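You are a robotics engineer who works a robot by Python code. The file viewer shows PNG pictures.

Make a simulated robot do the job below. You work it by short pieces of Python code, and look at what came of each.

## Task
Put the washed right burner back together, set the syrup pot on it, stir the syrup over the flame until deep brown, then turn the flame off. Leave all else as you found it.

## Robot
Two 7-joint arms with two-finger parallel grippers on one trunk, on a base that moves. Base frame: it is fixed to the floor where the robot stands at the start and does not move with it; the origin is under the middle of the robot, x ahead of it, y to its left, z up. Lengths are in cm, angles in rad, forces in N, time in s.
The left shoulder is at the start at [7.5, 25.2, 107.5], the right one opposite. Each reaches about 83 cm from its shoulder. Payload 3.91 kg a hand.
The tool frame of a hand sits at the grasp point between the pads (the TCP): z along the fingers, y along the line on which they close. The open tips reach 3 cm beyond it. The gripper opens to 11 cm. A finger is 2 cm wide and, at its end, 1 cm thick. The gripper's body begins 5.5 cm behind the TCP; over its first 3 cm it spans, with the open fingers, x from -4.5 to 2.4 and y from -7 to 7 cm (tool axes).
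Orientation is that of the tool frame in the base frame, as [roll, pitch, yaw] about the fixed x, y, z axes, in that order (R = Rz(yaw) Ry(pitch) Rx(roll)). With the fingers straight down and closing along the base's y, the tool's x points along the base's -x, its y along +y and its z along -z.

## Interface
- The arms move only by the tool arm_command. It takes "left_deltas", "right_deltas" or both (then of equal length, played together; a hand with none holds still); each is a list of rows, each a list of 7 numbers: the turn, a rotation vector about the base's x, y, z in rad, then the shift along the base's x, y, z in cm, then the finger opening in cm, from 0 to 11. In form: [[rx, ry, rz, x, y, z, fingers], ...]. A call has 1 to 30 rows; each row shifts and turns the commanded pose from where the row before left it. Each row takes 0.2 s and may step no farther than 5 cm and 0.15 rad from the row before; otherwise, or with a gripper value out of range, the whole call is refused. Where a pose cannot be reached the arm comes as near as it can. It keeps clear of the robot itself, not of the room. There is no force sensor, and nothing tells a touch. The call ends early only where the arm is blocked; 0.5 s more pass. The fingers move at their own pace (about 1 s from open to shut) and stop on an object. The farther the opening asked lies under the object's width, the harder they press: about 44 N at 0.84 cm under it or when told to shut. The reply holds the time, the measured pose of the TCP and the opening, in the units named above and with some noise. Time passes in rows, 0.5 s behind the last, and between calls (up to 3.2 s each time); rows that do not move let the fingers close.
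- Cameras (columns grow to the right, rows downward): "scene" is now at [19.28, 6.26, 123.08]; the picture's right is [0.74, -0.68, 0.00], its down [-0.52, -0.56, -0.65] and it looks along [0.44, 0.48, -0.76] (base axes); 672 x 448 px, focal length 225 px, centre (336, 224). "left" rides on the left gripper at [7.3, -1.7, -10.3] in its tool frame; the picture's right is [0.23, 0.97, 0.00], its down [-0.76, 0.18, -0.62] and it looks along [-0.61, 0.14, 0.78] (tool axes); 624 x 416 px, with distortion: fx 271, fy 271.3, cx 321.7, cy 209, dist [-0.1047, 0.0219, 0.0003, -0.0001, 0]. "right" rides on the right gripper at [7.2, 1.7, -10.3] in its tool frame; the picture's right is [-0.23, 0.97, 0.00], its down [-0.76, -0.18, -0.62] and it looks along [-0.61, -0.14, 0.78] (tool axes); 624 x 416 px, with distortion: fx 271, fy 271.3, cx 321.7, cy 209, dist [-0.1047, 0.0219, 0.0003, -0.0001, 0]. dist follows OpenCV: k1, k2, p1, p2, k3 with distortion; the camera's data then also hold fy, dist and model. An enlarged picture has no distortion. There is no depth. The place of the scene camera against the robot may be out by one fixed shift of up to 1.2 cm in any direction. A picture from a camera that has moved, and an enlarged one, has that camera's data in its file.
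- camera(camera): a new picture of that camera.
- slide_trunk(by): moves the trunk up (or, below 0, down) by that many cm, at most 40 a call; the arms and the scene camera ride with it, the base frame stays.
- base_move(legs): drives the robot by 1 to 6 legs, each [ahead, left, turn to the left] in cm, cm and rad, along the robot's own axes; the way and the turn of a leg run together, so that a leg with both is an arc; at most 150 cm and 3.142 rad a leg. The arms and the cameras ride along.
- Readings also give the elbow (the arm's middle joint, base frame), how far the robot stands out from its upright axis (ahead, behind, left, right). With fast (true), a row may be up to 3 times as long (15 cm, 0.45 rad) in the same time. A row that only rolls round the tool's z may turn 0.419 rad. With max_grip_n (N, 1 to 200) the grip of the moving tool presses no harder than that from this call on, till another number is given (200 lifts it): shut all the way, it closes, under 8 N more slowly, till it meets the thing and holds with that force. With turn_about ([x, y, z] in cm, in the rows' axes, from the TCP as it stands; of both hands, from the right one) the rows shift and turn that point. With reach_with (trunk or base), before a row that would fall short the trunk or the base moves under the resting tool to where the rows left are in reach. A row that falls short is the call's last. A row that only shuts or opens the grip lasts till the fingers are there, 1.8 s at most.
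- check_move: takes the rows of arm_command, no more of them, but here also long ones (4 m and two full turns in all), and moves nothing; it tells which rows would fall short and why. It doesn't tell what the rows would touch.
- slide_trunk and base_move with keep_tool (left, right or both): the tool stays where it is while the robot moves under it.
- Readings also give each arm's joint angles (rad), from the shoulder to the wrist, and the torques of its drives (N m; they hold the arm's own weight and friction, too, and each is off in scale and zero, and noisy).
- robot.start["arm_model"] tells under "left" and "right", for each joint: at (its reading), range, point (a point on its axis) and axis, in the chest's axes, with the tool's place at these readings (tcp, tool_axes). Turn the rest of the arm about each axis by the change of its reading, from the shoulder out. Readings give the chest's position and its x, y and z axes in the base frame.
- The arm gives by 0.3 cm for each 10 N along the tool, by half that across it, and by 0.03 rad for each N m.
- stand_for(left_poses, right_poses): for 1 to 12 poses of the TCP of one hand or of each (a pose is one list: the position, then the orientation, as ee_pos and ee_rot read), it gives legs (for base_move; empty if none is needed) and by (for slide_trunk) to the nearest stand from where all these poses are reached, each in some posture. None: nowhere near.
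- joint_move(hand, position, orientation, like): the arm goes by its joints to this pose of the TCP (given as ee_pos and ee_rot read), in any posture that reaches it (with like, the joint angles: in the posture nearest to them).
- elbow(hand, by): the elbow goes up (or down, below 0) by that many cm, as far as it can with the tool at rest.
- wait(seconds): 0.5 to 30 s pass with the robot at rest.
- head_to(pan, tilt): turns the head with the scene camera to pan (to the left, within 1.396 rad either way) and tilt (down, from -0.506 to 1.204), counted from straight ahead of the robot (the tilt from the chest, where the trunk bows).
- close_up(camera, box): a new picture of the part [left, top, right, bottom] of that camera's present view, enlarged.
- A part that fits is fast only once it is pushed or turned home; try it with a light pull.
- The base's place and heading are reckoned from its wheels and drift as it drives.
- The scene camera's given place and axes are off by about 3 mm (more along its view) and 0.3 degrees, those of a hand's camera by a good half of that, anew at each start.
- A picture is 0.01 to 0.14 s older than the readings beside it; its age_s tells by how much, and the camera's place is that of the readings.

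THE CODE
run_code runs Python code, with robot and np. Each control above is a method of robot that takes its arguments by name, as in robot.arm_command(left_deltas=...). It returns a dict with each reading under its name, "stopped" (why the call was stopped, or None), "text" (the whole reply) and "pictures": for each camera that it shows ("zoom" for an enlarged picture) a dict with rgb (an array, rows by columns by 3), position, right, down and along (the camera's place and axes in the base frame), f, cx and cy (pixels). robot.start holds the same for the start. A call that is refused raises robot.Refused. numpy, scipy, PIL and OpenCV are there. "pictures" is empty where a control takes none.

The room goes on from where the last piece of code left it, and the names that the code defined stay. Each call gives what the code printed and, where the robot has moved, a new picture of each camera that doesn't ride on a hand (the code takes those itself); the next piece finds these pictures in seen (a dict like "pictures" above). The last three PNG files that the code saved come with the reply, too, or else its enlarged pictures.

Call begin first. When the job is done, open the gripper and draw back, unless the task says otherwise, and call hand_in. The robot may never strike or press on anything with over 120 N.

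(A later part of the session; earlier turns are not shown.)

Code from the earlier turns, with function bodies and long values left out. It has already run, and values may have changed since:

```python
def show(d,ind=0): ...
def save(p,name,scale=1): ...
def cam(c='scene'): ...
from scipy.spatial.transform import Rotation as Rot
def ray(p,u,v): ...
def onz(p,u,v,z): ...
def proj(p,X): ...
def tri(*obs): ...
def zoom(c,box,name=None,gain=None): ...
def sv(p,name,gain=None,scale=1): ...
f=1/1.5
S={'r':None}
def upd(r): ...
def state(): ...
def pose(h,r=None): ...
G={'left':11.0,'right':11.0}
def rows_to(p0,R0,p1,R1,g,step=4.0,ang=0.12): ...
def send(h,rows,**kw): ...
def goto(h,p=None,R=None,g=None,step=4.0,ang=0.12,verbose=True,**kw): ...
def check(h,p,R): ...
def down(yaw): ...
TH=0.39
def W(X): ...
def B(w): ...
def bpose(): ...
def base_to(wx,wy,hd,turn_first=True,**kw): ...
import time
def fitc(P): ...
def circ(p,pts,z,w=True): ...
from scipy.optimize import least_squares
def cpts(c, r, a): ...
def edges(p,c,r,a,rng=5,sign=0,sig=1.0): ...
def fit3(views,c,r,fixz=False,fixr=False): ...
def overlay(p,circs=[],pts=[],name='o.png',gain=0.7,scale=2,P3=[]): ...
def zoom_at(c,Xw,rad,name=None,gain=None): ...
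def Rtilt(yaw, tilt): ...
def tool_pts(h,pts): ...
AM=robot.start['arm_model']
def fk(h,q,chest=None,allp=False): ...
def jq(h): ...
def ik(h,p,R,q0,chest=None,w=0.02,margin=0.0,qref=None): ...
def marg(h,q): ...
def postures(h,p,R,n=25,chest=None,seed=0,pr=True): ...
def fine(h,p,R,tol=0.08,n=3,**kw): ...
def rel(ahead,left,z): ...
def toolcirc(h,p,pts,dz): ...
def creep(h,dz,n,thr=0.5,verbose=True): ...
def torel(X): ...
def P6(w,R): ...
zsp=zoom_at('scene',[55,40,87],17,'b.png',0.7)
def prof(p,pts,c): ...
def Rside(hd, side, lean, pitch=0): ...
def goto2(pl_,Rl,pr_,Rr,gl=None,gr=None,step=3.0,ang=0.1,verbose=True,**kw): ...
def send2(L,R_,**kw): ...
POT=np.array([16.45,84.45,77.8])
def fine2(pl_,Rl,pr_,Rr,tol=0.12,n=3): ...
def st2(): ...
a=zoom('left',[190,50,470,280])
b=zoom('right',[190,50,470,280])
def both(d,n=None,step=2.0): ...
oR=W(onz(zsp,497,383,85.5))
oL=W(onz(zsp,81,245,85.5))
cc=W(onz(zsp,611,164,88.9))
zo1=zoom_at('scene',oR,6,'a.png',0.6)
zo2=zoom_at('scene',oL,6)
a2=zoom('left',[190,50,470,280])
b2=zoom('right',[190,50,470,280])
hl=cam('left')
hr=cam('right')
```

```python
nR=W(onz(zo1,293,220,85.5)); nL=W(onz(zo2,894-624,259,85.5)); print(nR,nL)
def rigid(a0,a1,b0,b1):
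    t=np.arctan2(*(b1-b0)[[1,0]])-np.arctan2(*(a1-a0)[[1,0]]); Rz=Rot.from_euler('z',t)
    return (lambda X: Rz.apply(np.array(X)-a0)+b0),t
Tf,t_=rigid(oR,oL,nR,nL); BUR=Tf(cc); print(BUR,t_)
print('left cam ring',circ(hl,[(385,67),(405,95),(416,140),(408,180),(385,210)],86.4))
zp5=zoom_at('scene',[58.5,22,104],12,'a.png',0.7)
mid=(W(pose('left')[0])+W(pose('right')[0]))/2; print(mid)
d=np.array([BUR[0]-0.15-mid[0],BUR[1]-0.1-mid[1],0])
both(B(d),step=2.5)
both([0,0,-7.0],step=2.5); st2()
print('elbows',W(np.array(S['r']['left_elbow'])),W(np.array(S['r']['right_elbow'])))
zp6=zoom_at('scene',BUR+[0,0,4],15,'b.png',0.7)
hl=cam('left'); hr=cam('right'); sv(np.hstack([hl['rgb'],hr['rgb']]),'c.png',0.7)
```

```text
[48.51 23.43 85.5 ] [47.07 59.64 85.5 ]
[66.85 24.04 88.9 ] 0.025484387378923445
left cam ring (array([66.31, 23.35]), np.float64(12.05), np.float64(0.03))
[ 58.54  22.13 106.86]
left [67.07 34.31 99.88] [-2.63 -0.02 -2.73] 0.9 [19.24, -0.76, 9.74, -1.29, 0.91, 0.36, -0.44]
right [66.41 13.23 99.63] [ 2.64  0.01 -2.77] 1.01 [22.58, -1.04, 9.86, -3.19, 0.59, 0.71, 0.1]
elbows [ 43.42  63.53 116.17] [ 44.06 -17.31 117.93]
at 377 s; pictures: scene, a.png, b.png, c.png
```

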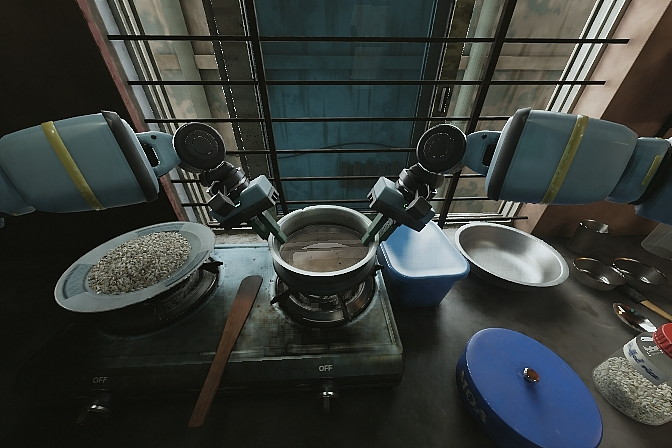

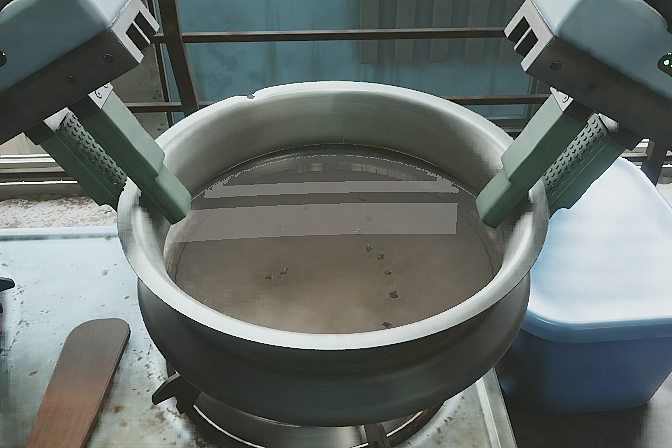

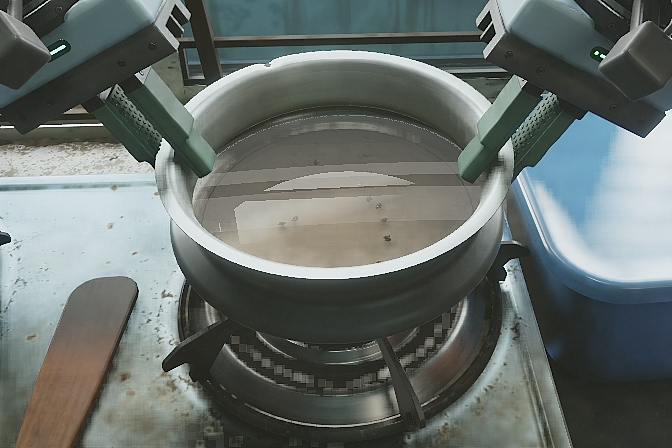

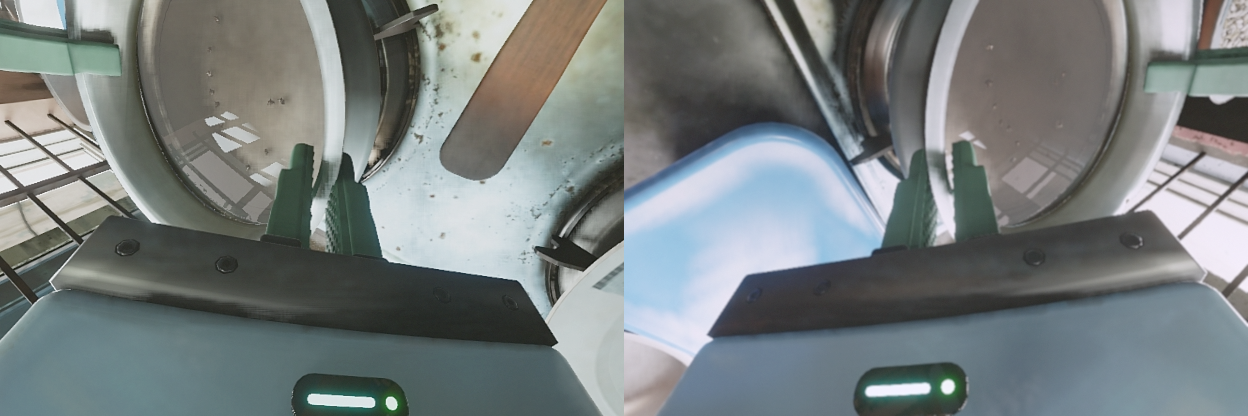

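```python
rimS=[(156,175),(200,98),(335,51),(470,92),(515,165),(465,243),(335,280),(205,247)]
ringS=[(178,310),(210,392),(340,441),(460,400),(501,315)]
for z_ in (99.3,99.8): print('rim',circ(zp6,rimS,z_))
print('ring',circ(zp6,ringS,86.35))
c1=circ(zp6,rimS,99.7)[0]; c2=circ(zp6,ringS,86.35)[0]; print(c2-c1)
```

```text
rim (array([67.46, 23.89]), np.float64(11.13), np.float64(0.52))
rim (array([66.8 , 23.86]), np.float64(10.93), np.float64(0.51))
ring (array([66.87, 23.91]), np.float64(11.45), np.float64(0.15))
[-0.06  0.05]
at 377 s; pictures: none, as the robot has not moved
```

```python
both([0,0,-1.5],n=4)
for i in range(9):
    r=send2([[0,0,0,0,0,-0.25,0]],[[0,0,0,0,0,-0.25,0]])
    print(pose('left')[0][2],pose('right')[0][2],r['left_joint torques'][:4],r['right_joint torques'][:4])
    if r['left_joint torques'][0]<15.5 and r['right_joint torques'][0]<18: break
zp6=zoom_at('scene',BUR+[0,0,4],15,'b.png',0.7)
```

```text
98.19 97.92 [19.47, -1.32, 9.34, -0.13] [22.23, -0.1, 9.73, -3.12]
97.89 97.84 [19.96, -2.22, 9.0, -0.27] [21.66, -0.8, 9.87, -3.53]
97.51 97.63 [20.75, -2.52, 9.49, -0.32] [21.3, 0.08, 9.45, -3.13]
97.47 97.62 [17.25, -2.13, 7.73, 0.12] [19.69, -0.8, 7.51, -2.86]
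97.55 97.6 [16.8, -2.56, 7.71, 0.41] [16.76, -1.86, 6.55, -1.54]
97.47 97.47 [14.28, -2.72, 5.76, 0.83] [15.97, -1.23, 4.79, -0.36]
at 381 s; pictures: scene, b.png
```

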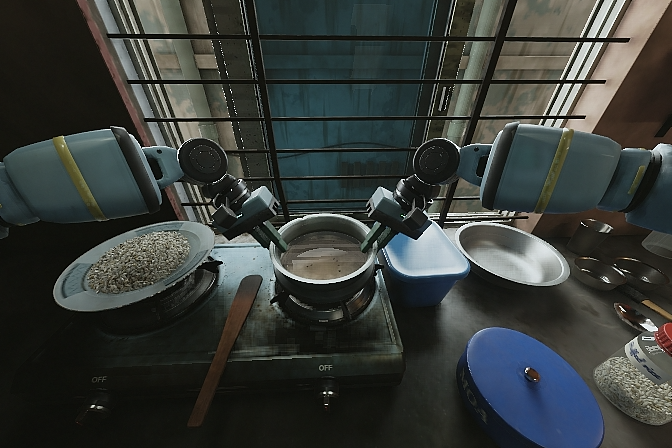

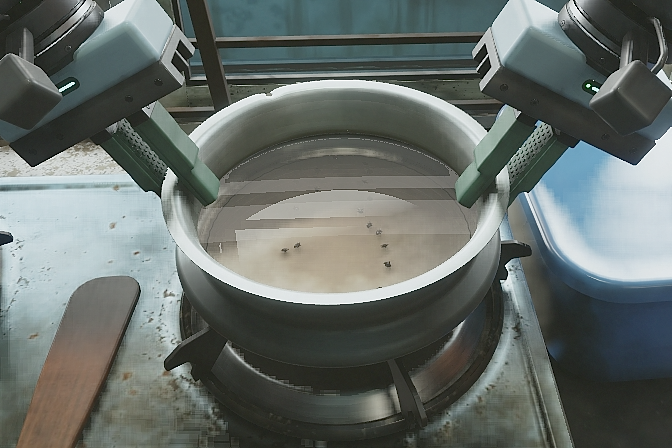

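```python
r=send2([[0,0,0,0,0,0.35,0]],[[0,0,0,0,0,0.35,0]])
G['left']=G['right']=3.0
r=send2([[0]*6+[1.6],[0]*6+[3.0]],[[0]*6+[1.6],[0]*6+[3.0]]); st2()
zL=pose('left')[1].apply([0,0,1]); zR=pose('right')[1].apply([0,0,1])
r=send2([[0,0,0,*(-zL*1.2),3.0]]*5,[[0,0,0,*(-zR*1.2),3.0]]*5)
r=send2([[0,0,0,*(B([-1,1,2])),3.0]]*4,[[0,0,0,*(B([-1,-1,2])),3.0]]*4)
st2()
zp7=zoom_at('scene',BUR+[0,0,4],14,'b.png',0.8)
hl=cam('left'); hr=cam('right'); sv(np.hstack([hl['rgb'],hr['rgb']]),'c.png',0.7)
```

```text
left [66.79 34.55 97.15] [-2.63 -0.02 -2.72] 3.04 [18.05, -1.26, 7.86, -0.43, 0.48, 0.28, -0.29]
right [66.54 13.35 97.17] [ 2.64  0.   -2.76] 3.0 [20.01, -0.72, 7.98, -2.53, 0.26, 0.49, 0.04]
left [ 62.8   41.54 110.63] [-2.63 -0.02 -2.72] 3.04 [15.98, -3.77, 7.66, -1.86, 0.53, 0.31, -0.37]
right [ 62.26   6.55 110.34] [ 2.64  0.01 -2.76] 3.0 [17.67, -1.83, 7.84, -3.03, 0.28, 0.39, 0.01]
at 387 s; pictures: scene, b.png, c.png
```

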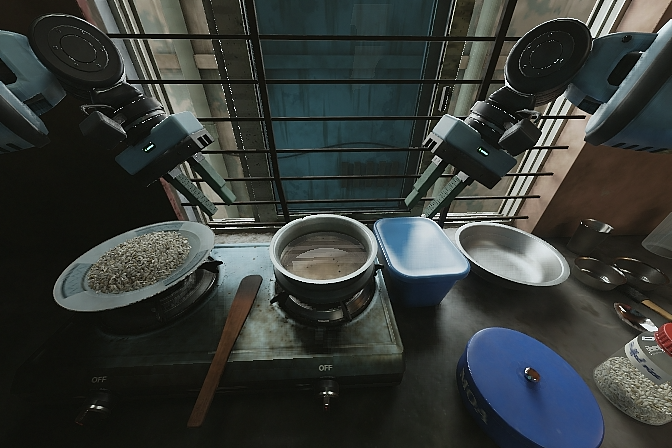

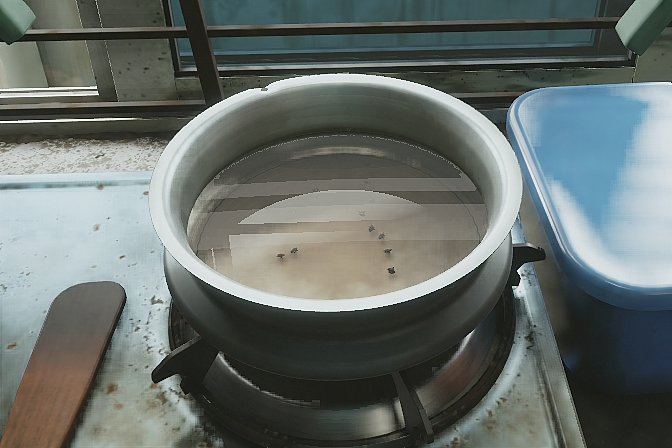

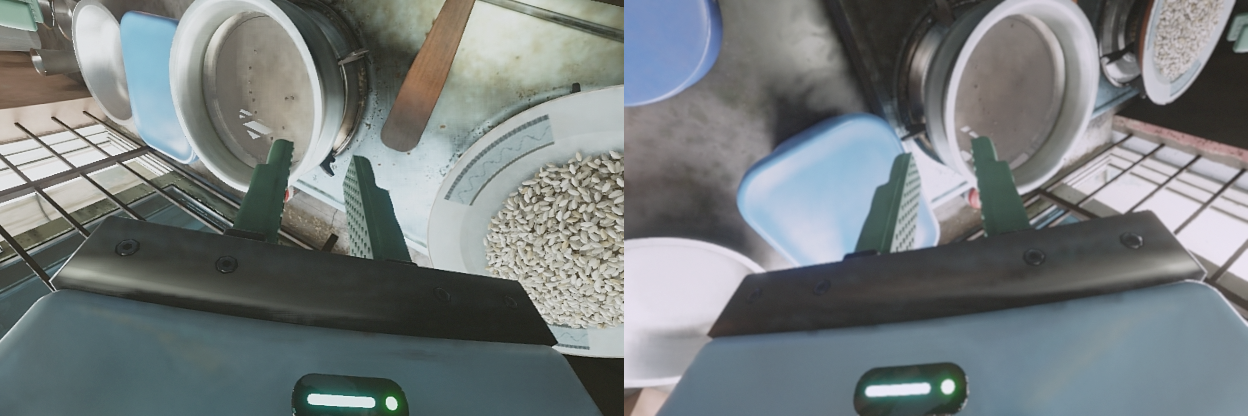

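```python
rim7=[(149,195),(195,120),(335,73),(470,115),(522,190),(470,272),(335,314),(200,277)]
for z_ in (97,97.5): print(circ(zp7,rim7,z_))
rl=[(169,60),(185,10),(190,130),(240,188),(310,152),(326,95),(305,35)]
rr=[(u-624,v) for u,v in [(940,95),(965,25),(1060,3),(1098,65),(1070,145),(1020,180),(960,160)]]
print(fit3([(hl,rl),(hr,rr),(zp7,rim7)],[66.8,23.9,97.3],11.2))
goto2(B([52,44,110]),down(TH),B([52,10,110]),down(TH),gl=11,gr=11)
base_to(-4,24,TH)
goto2(B([41,42,99]),down(TH),B([38,17,96]),down(TH))
hl=cam('left'); hr=cam('right'); sv(np.hstack([hl['rgb'],hr['rgb']]),'c.png',0.7)
print('elbows',W(np.array(S['r']['left_elbow'])),W(np.array(S['r']['right_elbow'])))
```

```text
(array([67.28, 24.14]), np.float64(10.86), np.float64(0.44))
(array([66.66, 24.1 ]), np.float64(10.68), np.float64(0.43))
(array([66.09, 24.01, 97.55]), np.float64(10.653856134905066), 0.4630584698628635)
left W [ 52.07  43.64 109.87] err [ 0.07 -0.36 -0.13] ang 0.007 g 11.0 [ 2.73  0.82 -1.71  1.9   2.07 -1.74  1.1 ]
right W [ 51.88   9.84 110.02] err [-0.12 -0.16  0.02] ang 0.004 g 11.0 [ 2.71  0.55 -1.68  1.81  2.12 -1.65  1.25]
base W [-4.54 24.1 ] hd 0.387 t 390.8
left W [41.22 42.11 99.11] err [0.22 0.11 0.11] ang 0.003 g 11.0 [ 2.53  0.74 -1.79  1.98  1.88 -1.52  1.2 ]
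right W [37.89 17.37 95.95] err [-0.11  0.37 -0.05] ang 0.002 g 11.0 [ 2.51  0.44 -1.8   1.98  1.88 -1.38  1.47]
elbows [ 27.34  69.74 118.69] [ 32.01 -12.84 120.19]
at 393 s; pictures: scene, c.png
```

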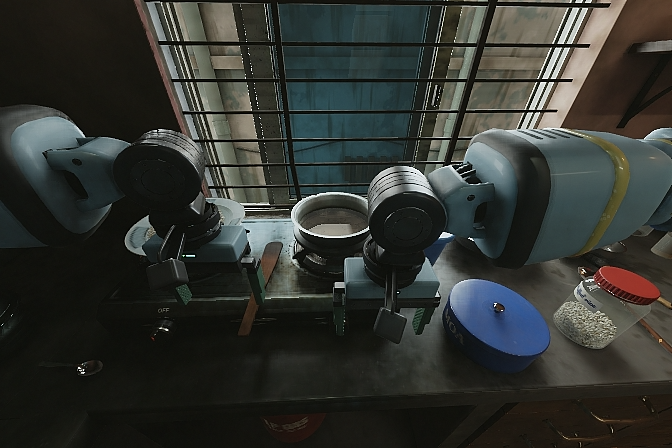

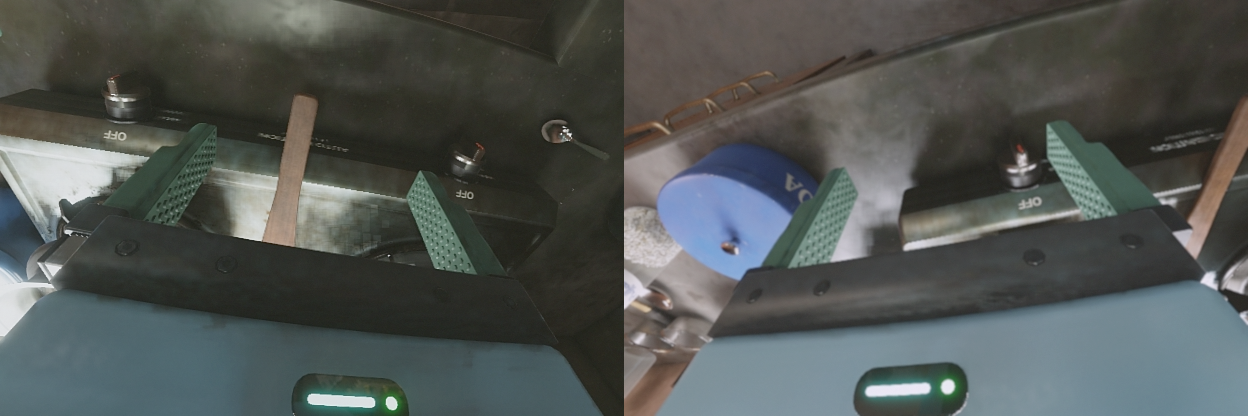

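```python
zkL=zoom('left',[75,50,195,150],'a.png',0.55)
zkR=zoom('right',[340,125,460,225],'b.png',0.6)
a_=np.linspace(0,2*np.pi,60,endpoint=False)
E=edges(zp7,np.array([66.8,24.05,97.3]),11.15,a_,rng=7,sign=-1)
print(len(E),fit3([(zp7,E)],[66.8,24,97.3],11.2,fixr=True),fit3([(zp7,E)],[66.8,24,97.3],11.2,fixz=True))
c,r_,e=fit3([(zp7,E)],[66.8,24,97.3],11.2,fixz=True)
overlay(zp7,[(c,r_)],E,name='c.png',gain=1)
```

```text
45 (array([67.73, 24.11, 96.63]), np.float64(11.2), 0.03426022847003907) (array([66.9 , 24.06, 97.3 ]), np.float64(10.947380508096163), 0.033705399813857895)
at 393 s; pictures: a.png, b.png, c.png
```

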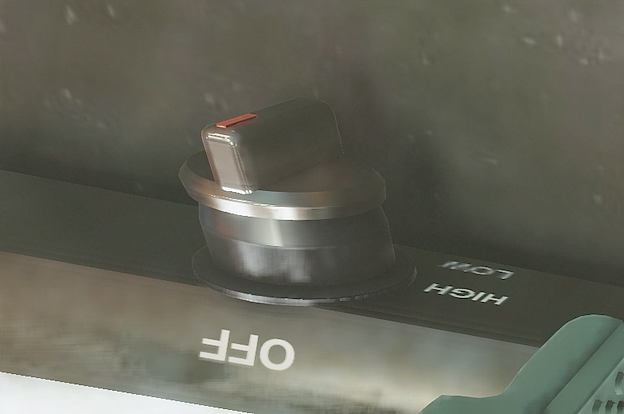

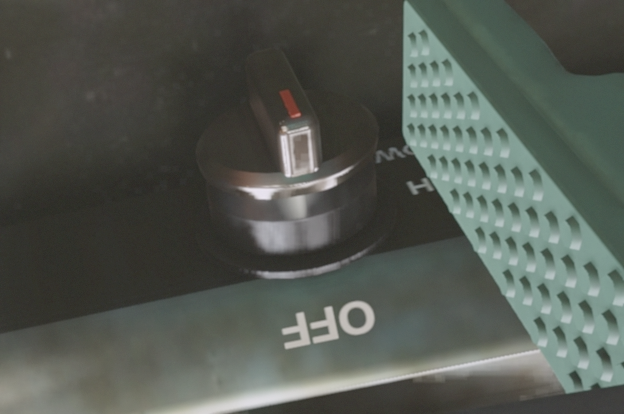

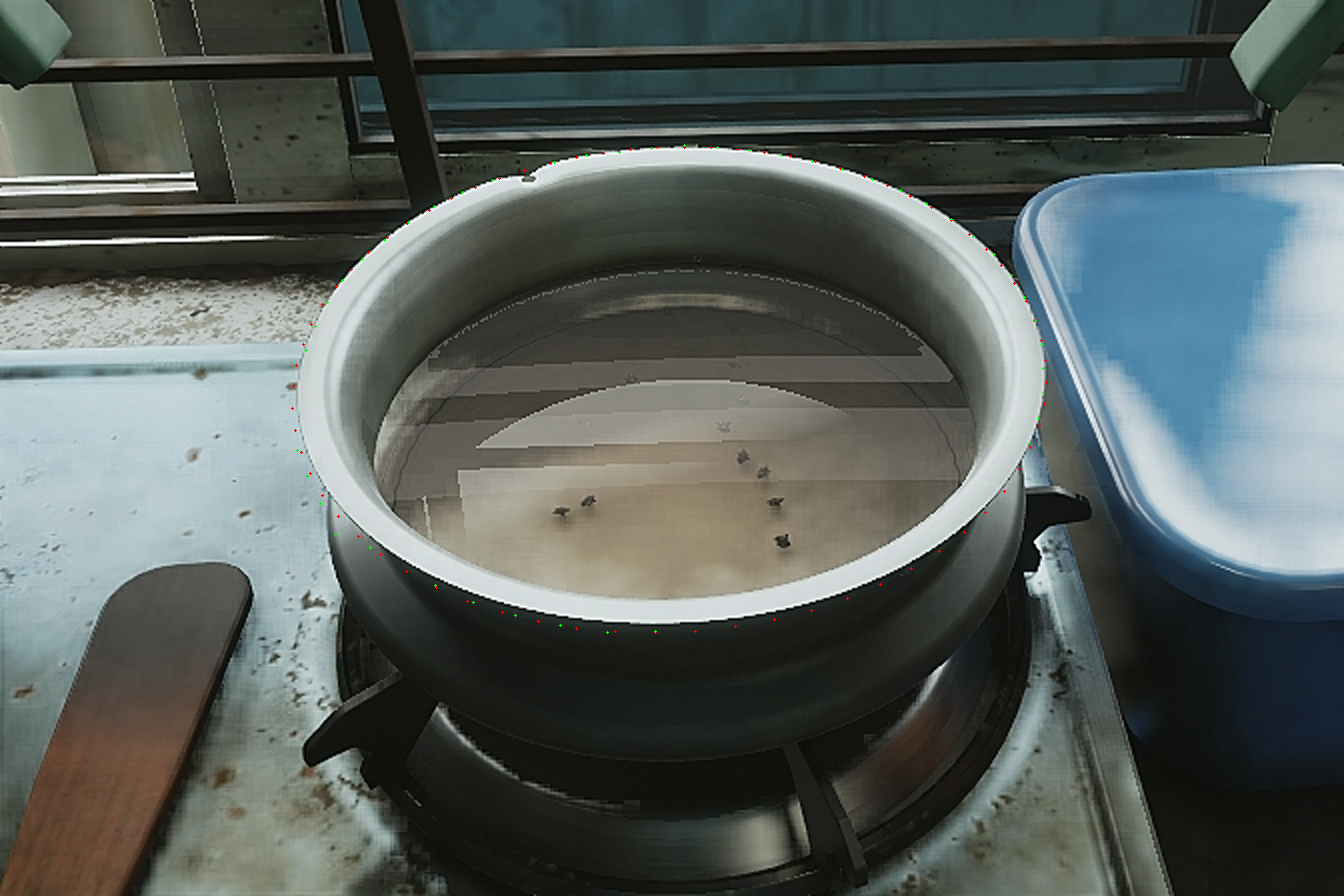

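```python
for nm,a,b in [('red top',(218,126),(296,116)),('red bot',(255,115),(284,91)),('fin base',(238,192),(301,175)),('fin top front',(218,135),(296,129)),('OFF',(248,350),(328,325)),('W of LOW',(441,264),(377,157))]:
    X,e=tri((zkL,*a),(zkR,*b)); print(nm,W(X),e)
def onx(p,u,v,x):
    o,d=ray(p,u,v); o=W(o); d=W(d); return o+d*(x-o[0])/d[0]
for x in (43.8,44.2,44.6):
    print(x,fitc([onx(zkL,u,v,x)[1:] for u,v in [(180,166),(200,152),(240,198),(310,207),(360,198),(386,183),(370,168)]]),
      fitc([onx(zkR,u,v,x)[1:] for u,v in [(196,152),(215,120),(240,183),(290,186),(345,168),(379,125),(355,101)]]))
zsL=zoom('left',[210,75,390,245],'a.png',0.7)
print(W(onz(hl,530,52,77.8)),W(onz(hl,400,10,77.8)),W(onz(hr,350,28,77.8)))
```

```text
red top [42.63 23.31 84.89] [0.14, 0.14]
red bot [42.65 23.33 83.59] [0.12, 0.12]
fin base [44.11 23.35 84.88] [0.12, 0.12]
fin top front [42.85 23.29 84.96] [0.09, 0.09]
OFF [47.53 23.52 86.2 ] [0.15, 0.15]
W of LOW [46.37 26.01 81.25] [0.18, 0.18]
43.8 (array([24.1 , 84.25]), np.float64(2.025834193089953), np.float64(0.11043392964540644)) (array([23.35, 83.41]), np.float64(2.089715587636689), np.float64(0.05998107697568811))
44.2 (array([23.44, 83.23]), np.float64(2.107625187887665), np.float64(0.11489258721906781)) (array([23.48, 82.71]), np.float64(2.1528119492591027), np.float64(0.06179213095401925))
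44.6 (array([22.78, 82.22]), np.float64(2.189416182688412), np.float64(0.11935124479029158)) (array([23.61, 82.02]), np.float64(2.215908310877416), np.float64(0.06360318492850592))
[32.07 63.29 77.8 ] [32.44 48.   77.8 ] [32.89 21.36 77.8 ]
at 393 s; pictures: a.png
```

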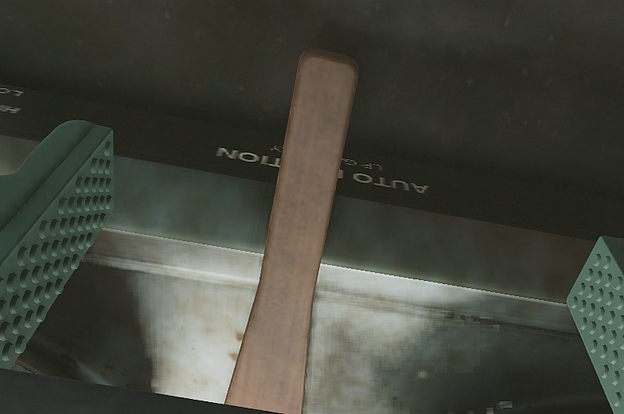

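```python
def chest_at(wx,wy,hw,lvl=0):
    cx,cz,pit={0:(5.9,109.0,0.543),1:(4.8,112.8,0.494),2:(2.2,121.5,0.318)}[lvl]
    h=TH+hw; Rc=Rot.from_euler('z',h)*Rot.from_euler('y',pit)
    return (B([wx,wy,0])+np.array([cx*np.cos(h),cx*np.sin(h),cz]),Rc.as_matrix().T)
def knob_pose(K,clock,tilt,yawW=0.0,back=0.0):
    # clock>0: hand comes from the upper right; K = grip point on the axis (W)
    R=Rot.from_euler('z',TH+yawW)*Rot.from_euler('x',clock)*Rot.from_euler('y',-(np.pi/2-tilt))*down(0)
    return B(K)-R.apply([0,0,1])*(2.4+back),R
KN=np.array([44.6,23.4,82.8])
p,R=knob_pose(KN,0.78,0.65); print(W(p),W(R.apply([0,0,1])),W(R.apply([1,0,0])))
def stir_pose(tip,az,incl=np.radians(65),gam=np.radians(30),L=27):
    d=np.array([np.cos(incl)*np.cos(az),np.cos(incl)*np.sin(az),-np.sin(incl)])
    return B(np.array(tip)-L*d),Rtilt(TH+az,np.pi/2-incl-gam)
for wx,wy,hw,lvl in [(0,24,-0.3,0),(0,28,-0.3,0),(0,28,-0.15,0),(2,28,0,0),(-2,26,-0.4,0),(0,28,-0.3,1)]:
    ch=chest_at(wx,wy,hw,lvl); print('==',wx,wy,hw,lvl)
    q=np.array([1.8,0.4,-1.3,1.9,1.0,-1.2,1.0])
    for ck in (0.85,0,-0.75):
        p,R=knob_pose(KN,ck,0.65); q,e=ik('right',p,R,q,ch); print(' R',q,'e %.2f m %.2f'%(e,marg('right',q).min()),W(fk('right',q,ch,True)[2][3]))
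    q=np.array([2.6,0.6,-1.5,1.3,2.0,-1.7,0.8])
    for tp in ([71.5,21,91.2],[62,27,91.2]):
        p,R=stir_pose(tp,-0.6); q,e=ik('left',p,R,q,ch); print(' L',q,'e %.2f m %.2f'%(e,marg('left',q).min()),W(fk('left',q,ch,True)[2][3]))
```

```text
[42.69 22.38 83.83] [ 0.8   0.43 -0.43] [-0.61  0.56 -0.57]
== 0 24 -0.3 0
 R [ 1.07  0.23 -1.22  2.14 -0.05 -1.08  1.64] e 0.00 m 0.37 [ 15.04 -12.1   79.87]
 R [ 1.36 -0.04 -1.44  2.   -0.06 -1.79  1.23] e 0.00 m 0.22 [24.34 -5.52 85.49]
 R [ 1.16 -0.28 -1.45  1.69 -0.59 -2.01  0.46] e 0.00 m 0.00 [20.93  3.63 82.76]
 L [ 2.62  0.42 -1.64  1.02  1.93 -2.01  0.36] e 0.00 m 0.00 [ 44.47  47.92 123.03]
 L [ 2.71  0.73 -1.6   1.58  2.09 -1.99  0.65] e 0.00 m 0.02 [ 41.89  58.36 122.83]
== 0 28 -0.3 0
 R [ 1.04  0.33 -1.14  2.2   0.03 -1.03  1.58] e 0.00 m 0.31 [ 13.08 -11.16  80.11]
 R [ 1.34  0.08 -1.4   2.09 -0.05 -1.76  1.19] e 0.00 m 0.24 [23.09 -5.17 84.98]
 R [ 1.16 -0.16 -1.42  1.82 -0.58 -2.01  0.43] e 0.00 m 0.00 [20.64  3.99 81.93]
 L [ 2.62  0.3  -1.68  0.9   1.97 -1.98  0.35] e 0.00 m 0.02 [ 44.19  47.97 123.61]
 L [ 2.72  0.63 -1.64  1.52  2.12 -1.94  0.67] e 0.00 m 0.07 [ 42.4   59.16 124.18]
== 0 28 -0.15 0
 R [ 0.97  0.47 -1.08  2.31 -0.06 -1.08  1.67] e 0.00 m 0.20 [ 15.74 -12.65  80.4 ]
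 R [ 1.26  0.19 -1.32  2.21 -0.12 -1.85  1.18] e 0.00 m 0.15 [25.39 -4.8  83.41]
 R [ 1.01 -0.09 -1.27  1.92 -0.78 -2.01  0.31] e 0.00 m 0.00 [20.17  5.34 79.06]
 L [ 2.6  -0.07 -1.76  0.44  1.99 -2.01  0.08] e 0.00 m 0.00 [ 39.6   42.26 122.97]
 L [ 2.7   0.4  -1.66  1.34  2.12 -1.9   0.55] e 0.00 m 0.11 [ 39.11  57.96 125.42]
== 2 28 0 0
 R [ 0.87  0.63 -1.08  2.47 -0.22 -1.17  1.82] e 0.00 m 0.04 [ 20.23 -14.66  81.53]
 R [ 1.08  0.27 -1.22  2.36 -0.29 -1.97  1.11] e 0.00 m 0.04 [27.32 -3.31 80.3 ]
 R [ 0.83 -0.04 -1.15  2.07 -1.   -2.01  0.19] e 0.00 m 0.00 [20.07  6.79 76.49]
 L [ 2.61 -0.33 -1.9   0.19  2.14 -2.01 -0.05] e 1.27 m 0.00 [ 36.95  39.64 121.59]
 L [ 2.81  0.19 -1.84  1.23  2.29 -1.78  0.4 ] e 0.00 m 0.15 [ 35.56  56.59 128.75]
== -2 26 -0.4 0
 R [ 1.13  0.18 -1.21  2.03  0.08 -0.98  1.56] e 0.00 m 0.48 [ 11.71 -10.65  80.88]
 R [ 1.42 -0.06 -1.46  1.91  0.03 -1.66  1.21] e 0.00 m 0.34 [20.77 -5.44 87.12]
 R [ 1.42 -0.3  -1.6   1.62 -0.24 -1.99  0.69] e 0.00 m 0.02 [22.01  2.15 88.16]
 L [ 2.64  0.5  -1.69  1.02  1.93 -2.01  0.36] e 0.00 m 0.00 [ 44.6   48.03 123.03]
 L [ 2.74  0.81 -1.65  1.58  2.08 -2.    0.66] e 0.00 m 0.01 [ 42.28  58.44 122.61]
== 0 28 -0.3 1
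 R [ 0.94  0.35 -1.15  2.1  -0.01 -0.9   1.58] e 0.00 m 0.42 [ 10.61 -10.85  83.35]
 R [ 1.2   0.11 -1.4   2.02 -0.12 -1.64  1.17] e 0.00 m 0.37 [19.78 -5.09 86.81]
 R [ 1.28 -0.12 -1.6   1.73 -0.34 -2.01  0.72] e 0.00 m 0.00 [23.01  1.9  88.8 ]
 L [ 2.49  0.33 -1.65  0.96  1.91 -1.94  0.37] e 0.00 m 0.07 [ 44.34  48.83 125.16]
 L [ 2.57  0.65 -1.61  1.57  2.04 -1.9   0.69] e 0.00 m 0.11 [ 42.67  59.75 125.49]
at 393 s; pictures: none, as the robot has not moved
```

```python
def ikm(h,p,R,q0,ch,ez=None):
    rg=np.array(AM[h]['range']); lo=rg[:,0]; hi=rg[:,1]
    def res(q):
        pp,RR,P=fk(h,q,ch,True); m=np.minimum(q-lo,hi-q)
        ex=[0.02*max(0,ez-P[3][2])] if ez else []
        return np.r_[3*(pp-p),90*(RR*R.inv()).as_rotvec(),np.maximum(0,0.45-m),0.01*(q-q0),ex]
    s=least_squares(res,np.clip(q0,lo+1e-3,hi-1e-3),bounds=(lo,hi),max_nfev=40)
    return s.x,np.linalg.norm(s.fun[:6])/3
t0=time.time()
for wx,wy,hw in [(-8,30,-0.3),(-8,34,-0.45),(-6,30,-0.45),(-8,26,-0.3),(-5,34,-0.3),(-10,30,-0.55)]:
    ch=chest_at(wx,wy,hw,0); print('==',wx,wy,hw)
    q=np.array([1.4,0.2,-1.4,1.9,0.3,-1.2,1.3])
    for ck in (0.85,-0.85):
        p,R=knob_pose(KN,ck,0.6); q,e=ikm('right',p,R,q,ch,88); print(' R',q,'e %.2f m %.2f'%(e,marg('right',q).min()),W(fk('right',q,ch,True)[2][3]))
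    q=np.array([2.6,0.6,-1.5,1.3,2.0,-1.7,0.8])
    for tp in ([71.5,21,91.2],[62.5,26.5,91.2]):
        p,R=stir_pose(tp,-0.5,np.radians(58),np.radians(20),27.4); q,e=ikm('left',p,R,q,ch); print(' L',q,'e %.2f m %.2f'%(e,marg('left',q).min()),W(fk('left',q,ch,True)[2][3]))
print(time.time()-t0)
```

```text
== -8 30 -0.3
 R [ 1.4   0.38 -1.36  1.97  0.05 -0.87  1.91] e 0.00 m 0.55 [ 12.52 -12.78  87.54]
 R [ 1.22 -0.16 -1.31  1.62 -0.58 -1.78  0.36] e 0.01 m 0.23 [14.24  5.38 83.24]
 L [ 2.62  0.37 -1.72  1.01  1.86 -1.67  0.45] e 0.00 m 0.34 [ 36.41  52.25 123.29]
 L [ 2.66  0.66 -1.59  1.57  1.86 -1.73  0.73] e 0.00 m 0.28 [ 35.06  62.07 122.4 ]
== -8 34 -0.45
 R [ 1.43  0.31 -1.36  1.86  0.2  -0.73  1.75] e 0.00 m 0.65 [ 7.86 -9.77 87.91]
 R [ 1.41 -0.16 -1.49  1.59 -0.34 -1.74  0.5 ] e 0.00 m 0.24 [13.9   4.73 87.24]
 L [ 2.64  0.52 -1.71  1.15  1.82 -1.7   0.58] e 0.00 m 0.31 [ 39.67  54.49 122.93]
 L [ 2.68  0.78 -1.58  1.65  1.85 -1.77  0.85] e 0.00 m 0.23 [ 38.73  63.03 121.66]
== -6 30 -0.45
 R [ 1.45  0.25 -1.44  1.9   0.09 -0.82  1.88] e 0.00 m 0.61 [ 11.28 -12.13  87.99]
 R [ 1.19 -0.27 -1.38  1.56 -0.6  -1.71  0.33] e 0.00 m 0.13 [12.35  6.32 83.33]
 L [ 2.66  0.66 -1.67  1.34  1.81 -1.73  0.64] e 0.00 m 0.28 [ 41.46  55.24 122.23]
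 L [ 2.68  0.9  -1.54  1.79  1.87 -1.82  0.88] e 0.00 m 0.19 [ 39.76  62.78 120.46]
== -8 26 -0.3
 R [ 1.4   0.27 -1.38  1.92  0.   -0.92  1.92] e 0.00 m 0.60 [ 14.1  -13.47  86.81]
 R [ 1.28 -0.26 -1.39  1.5  -0.52 -1.81  0.44] e 0.01 m 0.14 [15.82  4.24 85.17]
 L [ 2.63  0.48 -1.7   1.11  1.85 -1.68  0.44] e 0.00 m 0.33 [ 36.3   51.99 122.93]
 L [ 2.66  0.77 -1.58  1.62  1.86 -1.75  0.69] e 0.00 m 0.25 [ 34.13  61.29 121.53]
== -5 34 -0.3
 R [ 1.35  0.53 -1.33  2.1   0.05 -0.85  1.89] e 0.00 m 0.41 [ 11.96 -12.47  87.55]
 R [ 1.12 -0.04 -1.27  1.82 -0.65 -1.79  0.27] e 0.01 m 0.22 [14.2   6.2  80.79]
 L [ 2.63  0.31 -1.68  1.07  1.87 -1.67  0.56] e 0.00 m 0.34 [ 39.21  54.46 123.62]
 L [ 2.65  0.58 -1.56  1.6   1.88 -1.72  0.86] e 0.00 m 0.29 [ 38.48  63.53 123.14]
== -10 30 -0.55
 R [ 1.46  0.06 -1.39  1.65  0.23 -0.69  1.68] e 0.00 m 0.46 [ 6.59 -8.72 87.99]
 R [ 1.46 -0.4  -1.57  1.3  -0.28 -1.63  0.56] e 0.02 m 0.00 [11.46  5.77 90.  ]
 L [ 2.67  0.77 -1.7   1.28  1.77 -1.76  0.56] e 0.00 m 0.25 [ 39.65  53.75 121.33]
 L [ 2.69  1.02 -1.55  1.73  1.81 -1.87  0.8 ] e 0.00 m 0.14 [ 37.97  61.5  118.9 ]
3.4550154209136963
at 393 s; pictures: none, as the robot has not moved
```

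```python
goto2(B([41,42,106]),down(TH),B([36,8,104]),down(TH))
base_to(-8,30,TH-0.3)
robot.head_to(pan=0.25,tilt=0.6)
goto('left',B([48,41,101]),down(TH))
h1=cam('left'); sv(h1,'a.png',0.7,1.5)
zs_1=zoom_at('left',[41,40.5,86.7],6,'b.png',0.7)
zs_s=zoom_at('scene',[54,40,86.7],16,'c.png',0.7)
print(jq('left'),jq('right'))
```

```text
left W [ 40.76  41.92 105.81] err [-0.24 -0.08 -0.19] ang 0.003 g 11.0 [ 2.64  0.72 -1.72  1.91  2.01 -1.63  1.18]
right W [ 36.1    7.8  104.15] err [ 0.1  -0.2   0.15] ang 0.006 g 11.0 [ 2.67  0.74 -1.73  2.09  2.03 -1.56  1.31]
base W [-8.12 30.08] hd 0.099 t 396.7
left at [ 28.89  56.53 100.86] err [ 0.08  0.36 -0.14] ang err 0.004 g 11.0 t 399.0
[ 2.56  0.87 -1.82  1.78  1.87 -1.6   1.17] [ 2.67  0.74 -1.73  2.08  2.03 -1.57  1.31]
at 399 s; pictures: scene, a.png, b.png, c.png
```

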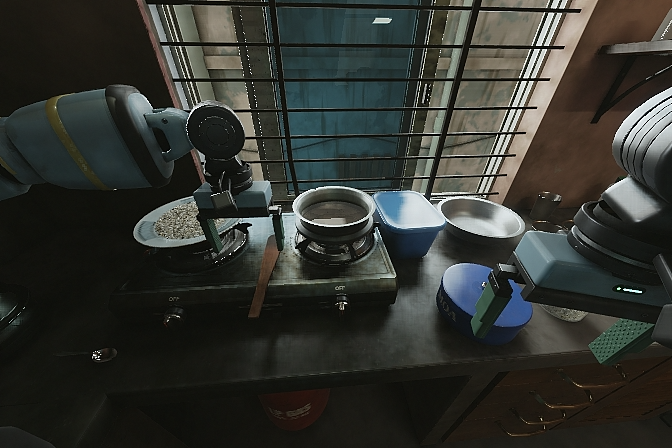

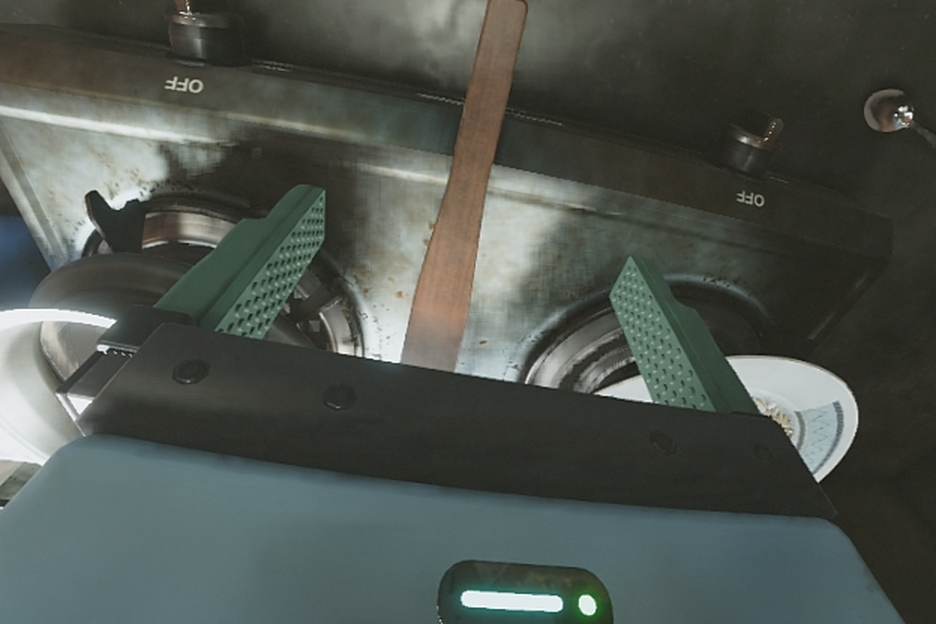

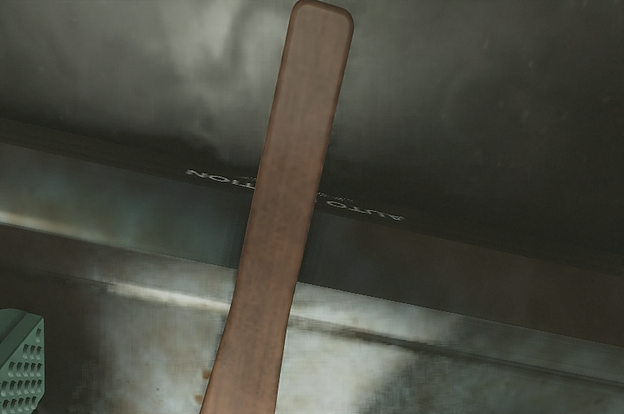

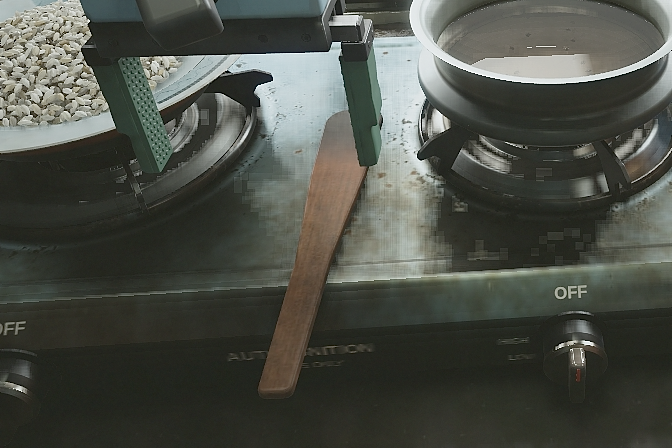

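```python
for z_ in (86.5,87,87.5):
    print(z_,[W(onz(zs_1,u,v,z_)) for u,v in [(292,10),(354,19),(238,270),(298,285)]],[W(onz(h1,u*f,v*f,z_)) for u,v in [(403,355),(458,360)]])
    print('   scene',[W(onz(zs_s,u,v,z_)) for u,v in [(276,393),(338,113)]])
print('OFFs',W(onz(h1,184*f,85*f,86)),W(onz(h1,750*f,199*f,86)))
RS=Rtilt(TH,np.radians(70))
Pa=B([33,41,93])
print(check('left',Pa,RS))
goto('left',B([40,41,101]),Rtilt(TH,0.6),g=6)
goto('left',Pa,RS,step=3)
print(jq('left'),W(np.array(S['r']['left_elbow'])))
h2=cam('left'); sv(h2,'a.png',0.7,1.5)
zs_s2=zoom_at('scene',[54,40,86.7],16,'c.png',0.7)
```

```text
86.5 [array([40.49, 39.76, 86.5 ]), array([40.26, 41.75, 86.5 ]), array([48.79, 39.56, 86.5 ]), array([48.82, 42.04, 86.5 ])] [array([65.95, 38.46, 86.5 ]), array([65.45, 43.11, 86.5 ])]
   scene [array([41.03, 41.06, 86.5 ]), array([67.75, 42.71, 86.5 ])]
87 [array([40.51, 39.76, 87.  ]), array([40.28, 41.7 , 87.  ]), array([48.63, 39.56, 87.  ]), array([48.66, 42.  , 87.  ])] [array([65.45, 38.49, 87.  ]), array([64.95, 43.04, 87.  ])]
   scene [array([40.69, 40.87, 87.  ]), array([67.08, 42.5 , 87.  ])]
87.5 [array([40.52, 39.76, 87.5 ]), array([40.29, 41.66, 87.5 ]), array([48.48, 39.56, 87.5 ]), array([48.51, 41.95, 87.5 ])] [array([64.94, 38.51, 87.5 ]), array([64.46, 42.97, 87.5 ])]
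   scene [array([40.36, 40.68, 87.5 ]), array([66.41, 42.29, 87.5 ])]
OFFs [47.93 23.37 86.  ] [46.75 59.4  86.  ]
left hand would fall short: row 6, 7, 8, 9, 10 (row 6: joint 4 at its end (1 is at the shoulder); short by 1.5 cm and 0.105 rad; the last pose is in reach with the trunk moved by 10.0 cm; with reach_with the robot looks for a place from which the rows are in reach)
left at [ 21.28  52.81 101.12] err [-0.13 -0.32  0.12] ang err 0.004 g 6.15 t 400.7
left at [ 21.06  52.55 100.46] err [6.13 2.08 7.46] ang err 0.569 g 6.07 t 401.4
[ 2.62  0.95 -1.81  2.51  1.25 -1.61  1.82] [ 31.76  71.11 118.77]
at 401 s; pictures: scene, a.png, c.png
```

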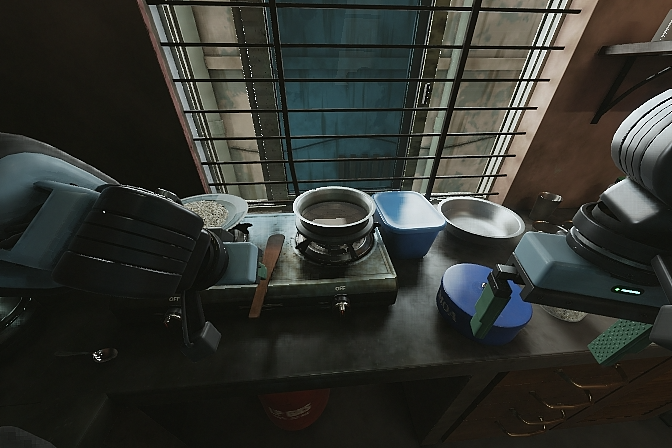

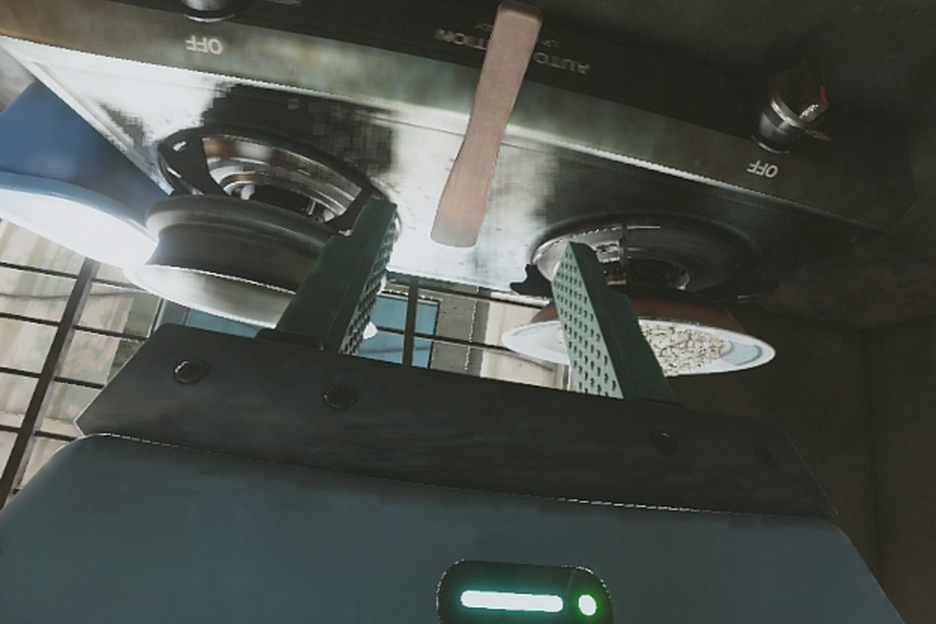

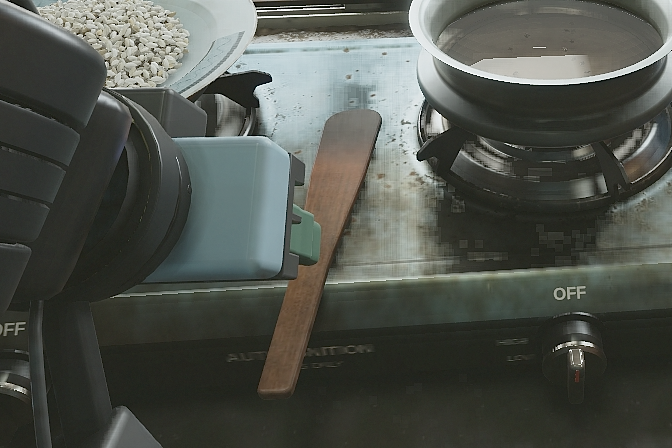

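```python
def go(h,p,R,**kw):
    t=check(h,p,R)
    if 'every row is in reach' not in t: print('NOT MOVED:',t); return None
    return goto(h,p,R,**kw)
base_to(-19,30,bpose()[2],keep_tool='left')
go('left',B([36,40.8,93]),RS,step=3)
print(jq('left'),W(np.array(S['r']['left_elbow'])))
h3=cam('left'); sv(h3,'a.png',0.7,1.5)
z3=zoom_at('left',[42,40.7,86.7],5,'b.png',0.7)
```

```text
base W [-18.82  30.02] hd 0.102 t 404.3
left at [17.78 51.53 93.02] err [-0.01  0.11  0.02] ang err 0.006 g 6.07 t 405.7
[ 2.27  0.9  -2.12  2.47  0.16 -1.73  2.  ] [ 23.97  69.14 110.44]
at 406 s; pictures: scene, a.png, b.png
```

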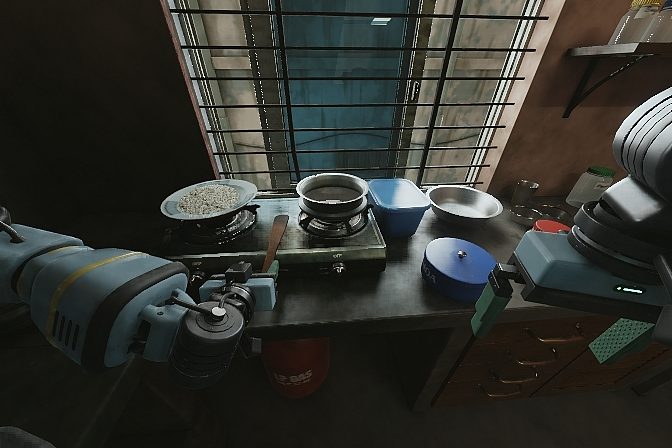

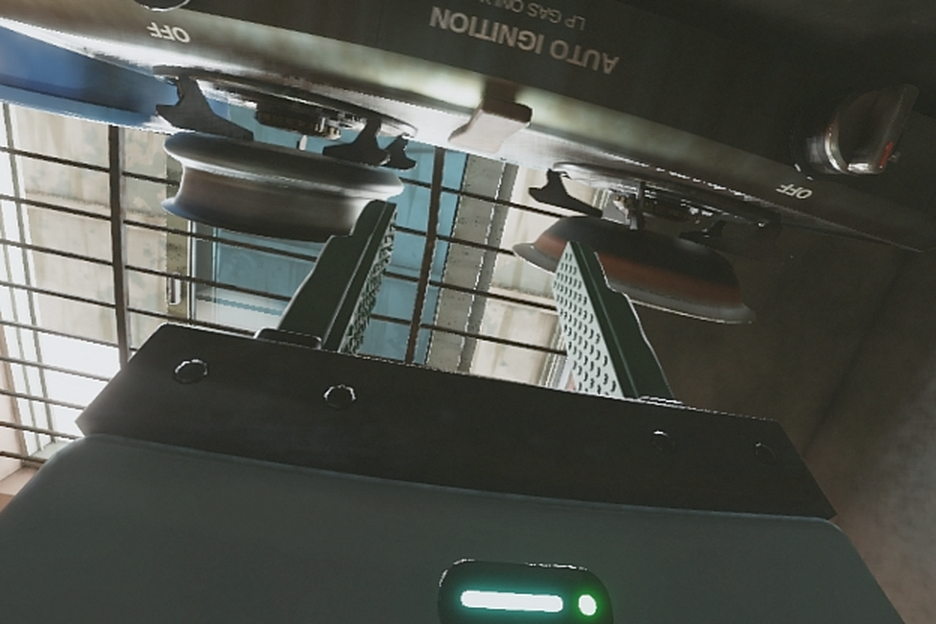

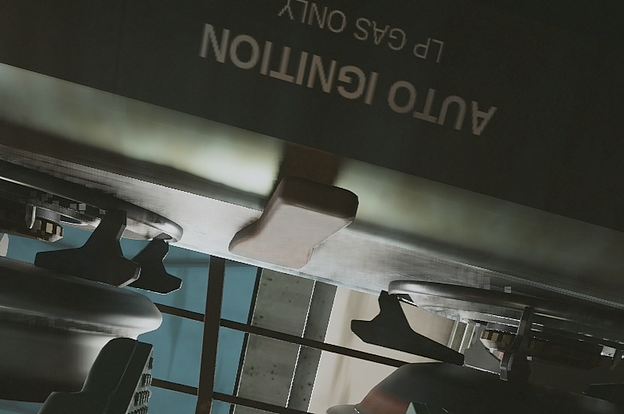

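```python
print([onx(z3,u,v,40.3) for u,v in [(320,184),(314,209),(279,190),(358,206)]])
print(W(tri((z3,314,209),(zs_1,324,6))[0]),W(tri((z3,314,209),(h2,520*f,11*f))[0]))
print('tip',onx(z3,264,262,67.8),W(onz(h2,453*f,246*f,87)))
```

```text
[array([40.3 , 40.73, 86.69]), array([40.3 , 40.71, 87.25]), array([40.3 , 39.79, 87.04]), array([40.3 , 41.76, 86.94])]
[40.2  40.7  87.27] [40.09 40.62 87.28]
tip [67.8  40.81 87.02] [67.57 40.75 87.  ]
at 406 s; pictures: none, as the robot has not moved
```

```python
SG=np.array([42.9,40.72,86.9])
go('left',B(SG+[-1,0,4]),RS,step=2,g=4.5)
go('left',B(SG),RS,step=1)
fine('left',B(SG),RS,tol=0.12)
print(jq('left'),W(np.array(S['r']['left_elbow'])),S['r']['left_joint torques'])
h4=cam('left'); sv(h4,'a.png',0.7,1.5)
zs_s2=zoom_at('scene',[46,40,86.7],10,'c.png',0.7)
```

```text
left at [23.34 53.74 90.85] err [ 0.07  0.15 -0.05] ang err 0.003 g 4.54 t 407.3
left at [24.09 53.9  86.81] err [-0.11 -0.07 -0.09] ang err 0.003 g 4.54 t 408.6
left fine W [42.99 40.62 86.91] err [ 0.09 -0.1   0.01] ang 0.003 g 4.54 t 410.5
[ 2.15  0.85 -2.15  2.16  0.06 -1.5   2.04] [ 24.74  67.92 107.86] [14.65, -0.3, 6.76, 2.19, -0.69, -0.51, -0.3]
at 411 s; pictures: scene, a.png, c.png
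```

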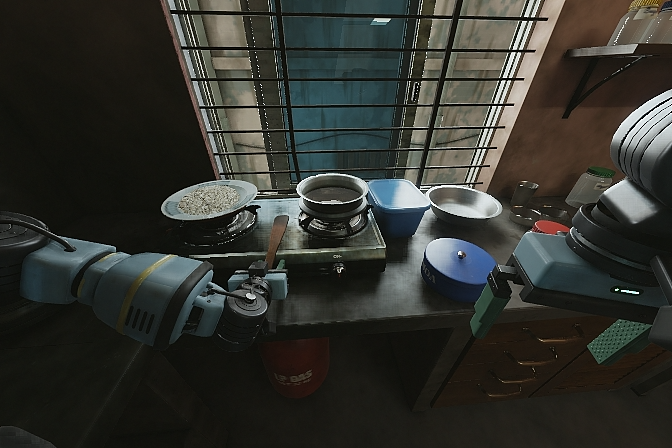

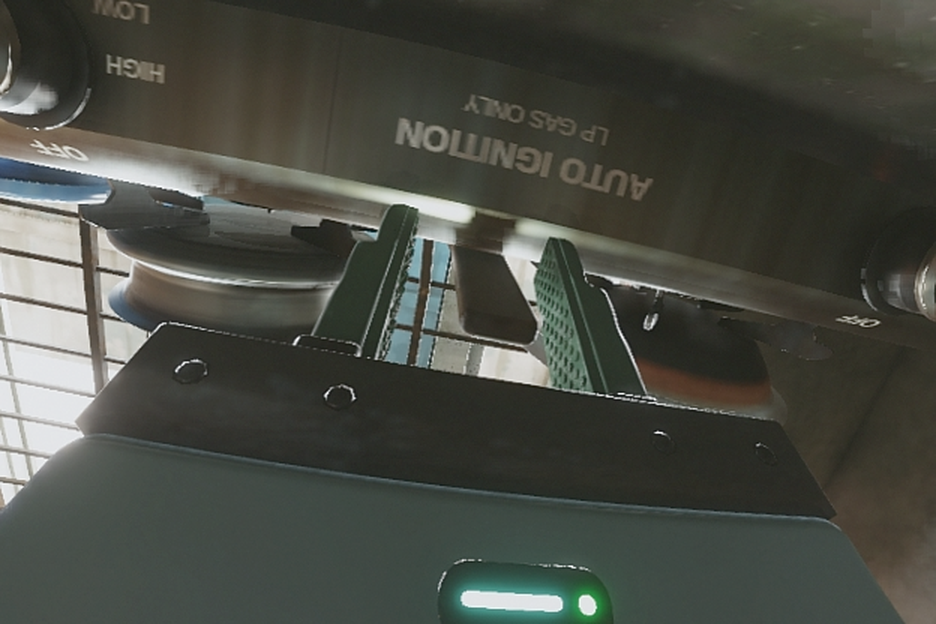

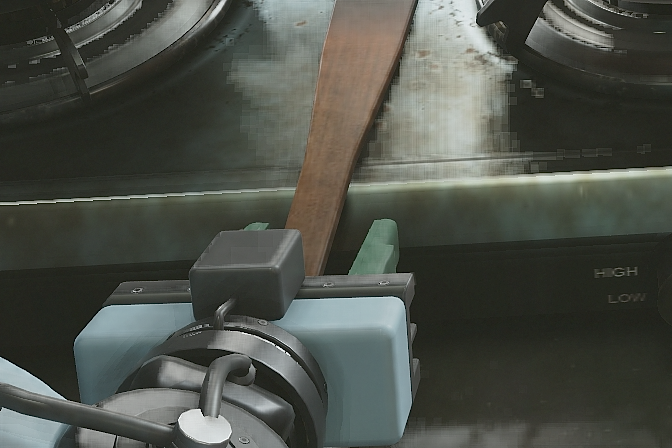

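```python
G['left']=0
r=send('left',[[0]*6+[0]],max_grip_n=200); r=upd(robot.wait(seconds=1))
SP0,SR0=pose('left'); print(W(SP0),r['left_gripper_width'])
TIP_T=SR0.inv().apply(B([67.7,40.8,86.8])-SP0); print(TIP_T)
h4=cam('left')
r=send('left',[[0,0,0,0,0,0.75,0]]*4); print(r['left_gripper_width'])
h5=cam('left'); sv(np.hstack([h4['rgb'],h5['rgb']]),'a.png',0.7)
zs_s2=zoom_at('scene',[54,40,88],16,'c.png',0.7)
```

```text
[42.99 40.62 86.92] 2.07
[-8.4   0.11 23.24]
2.07
at 414 s; pictures: scene, a.png, c.png
```

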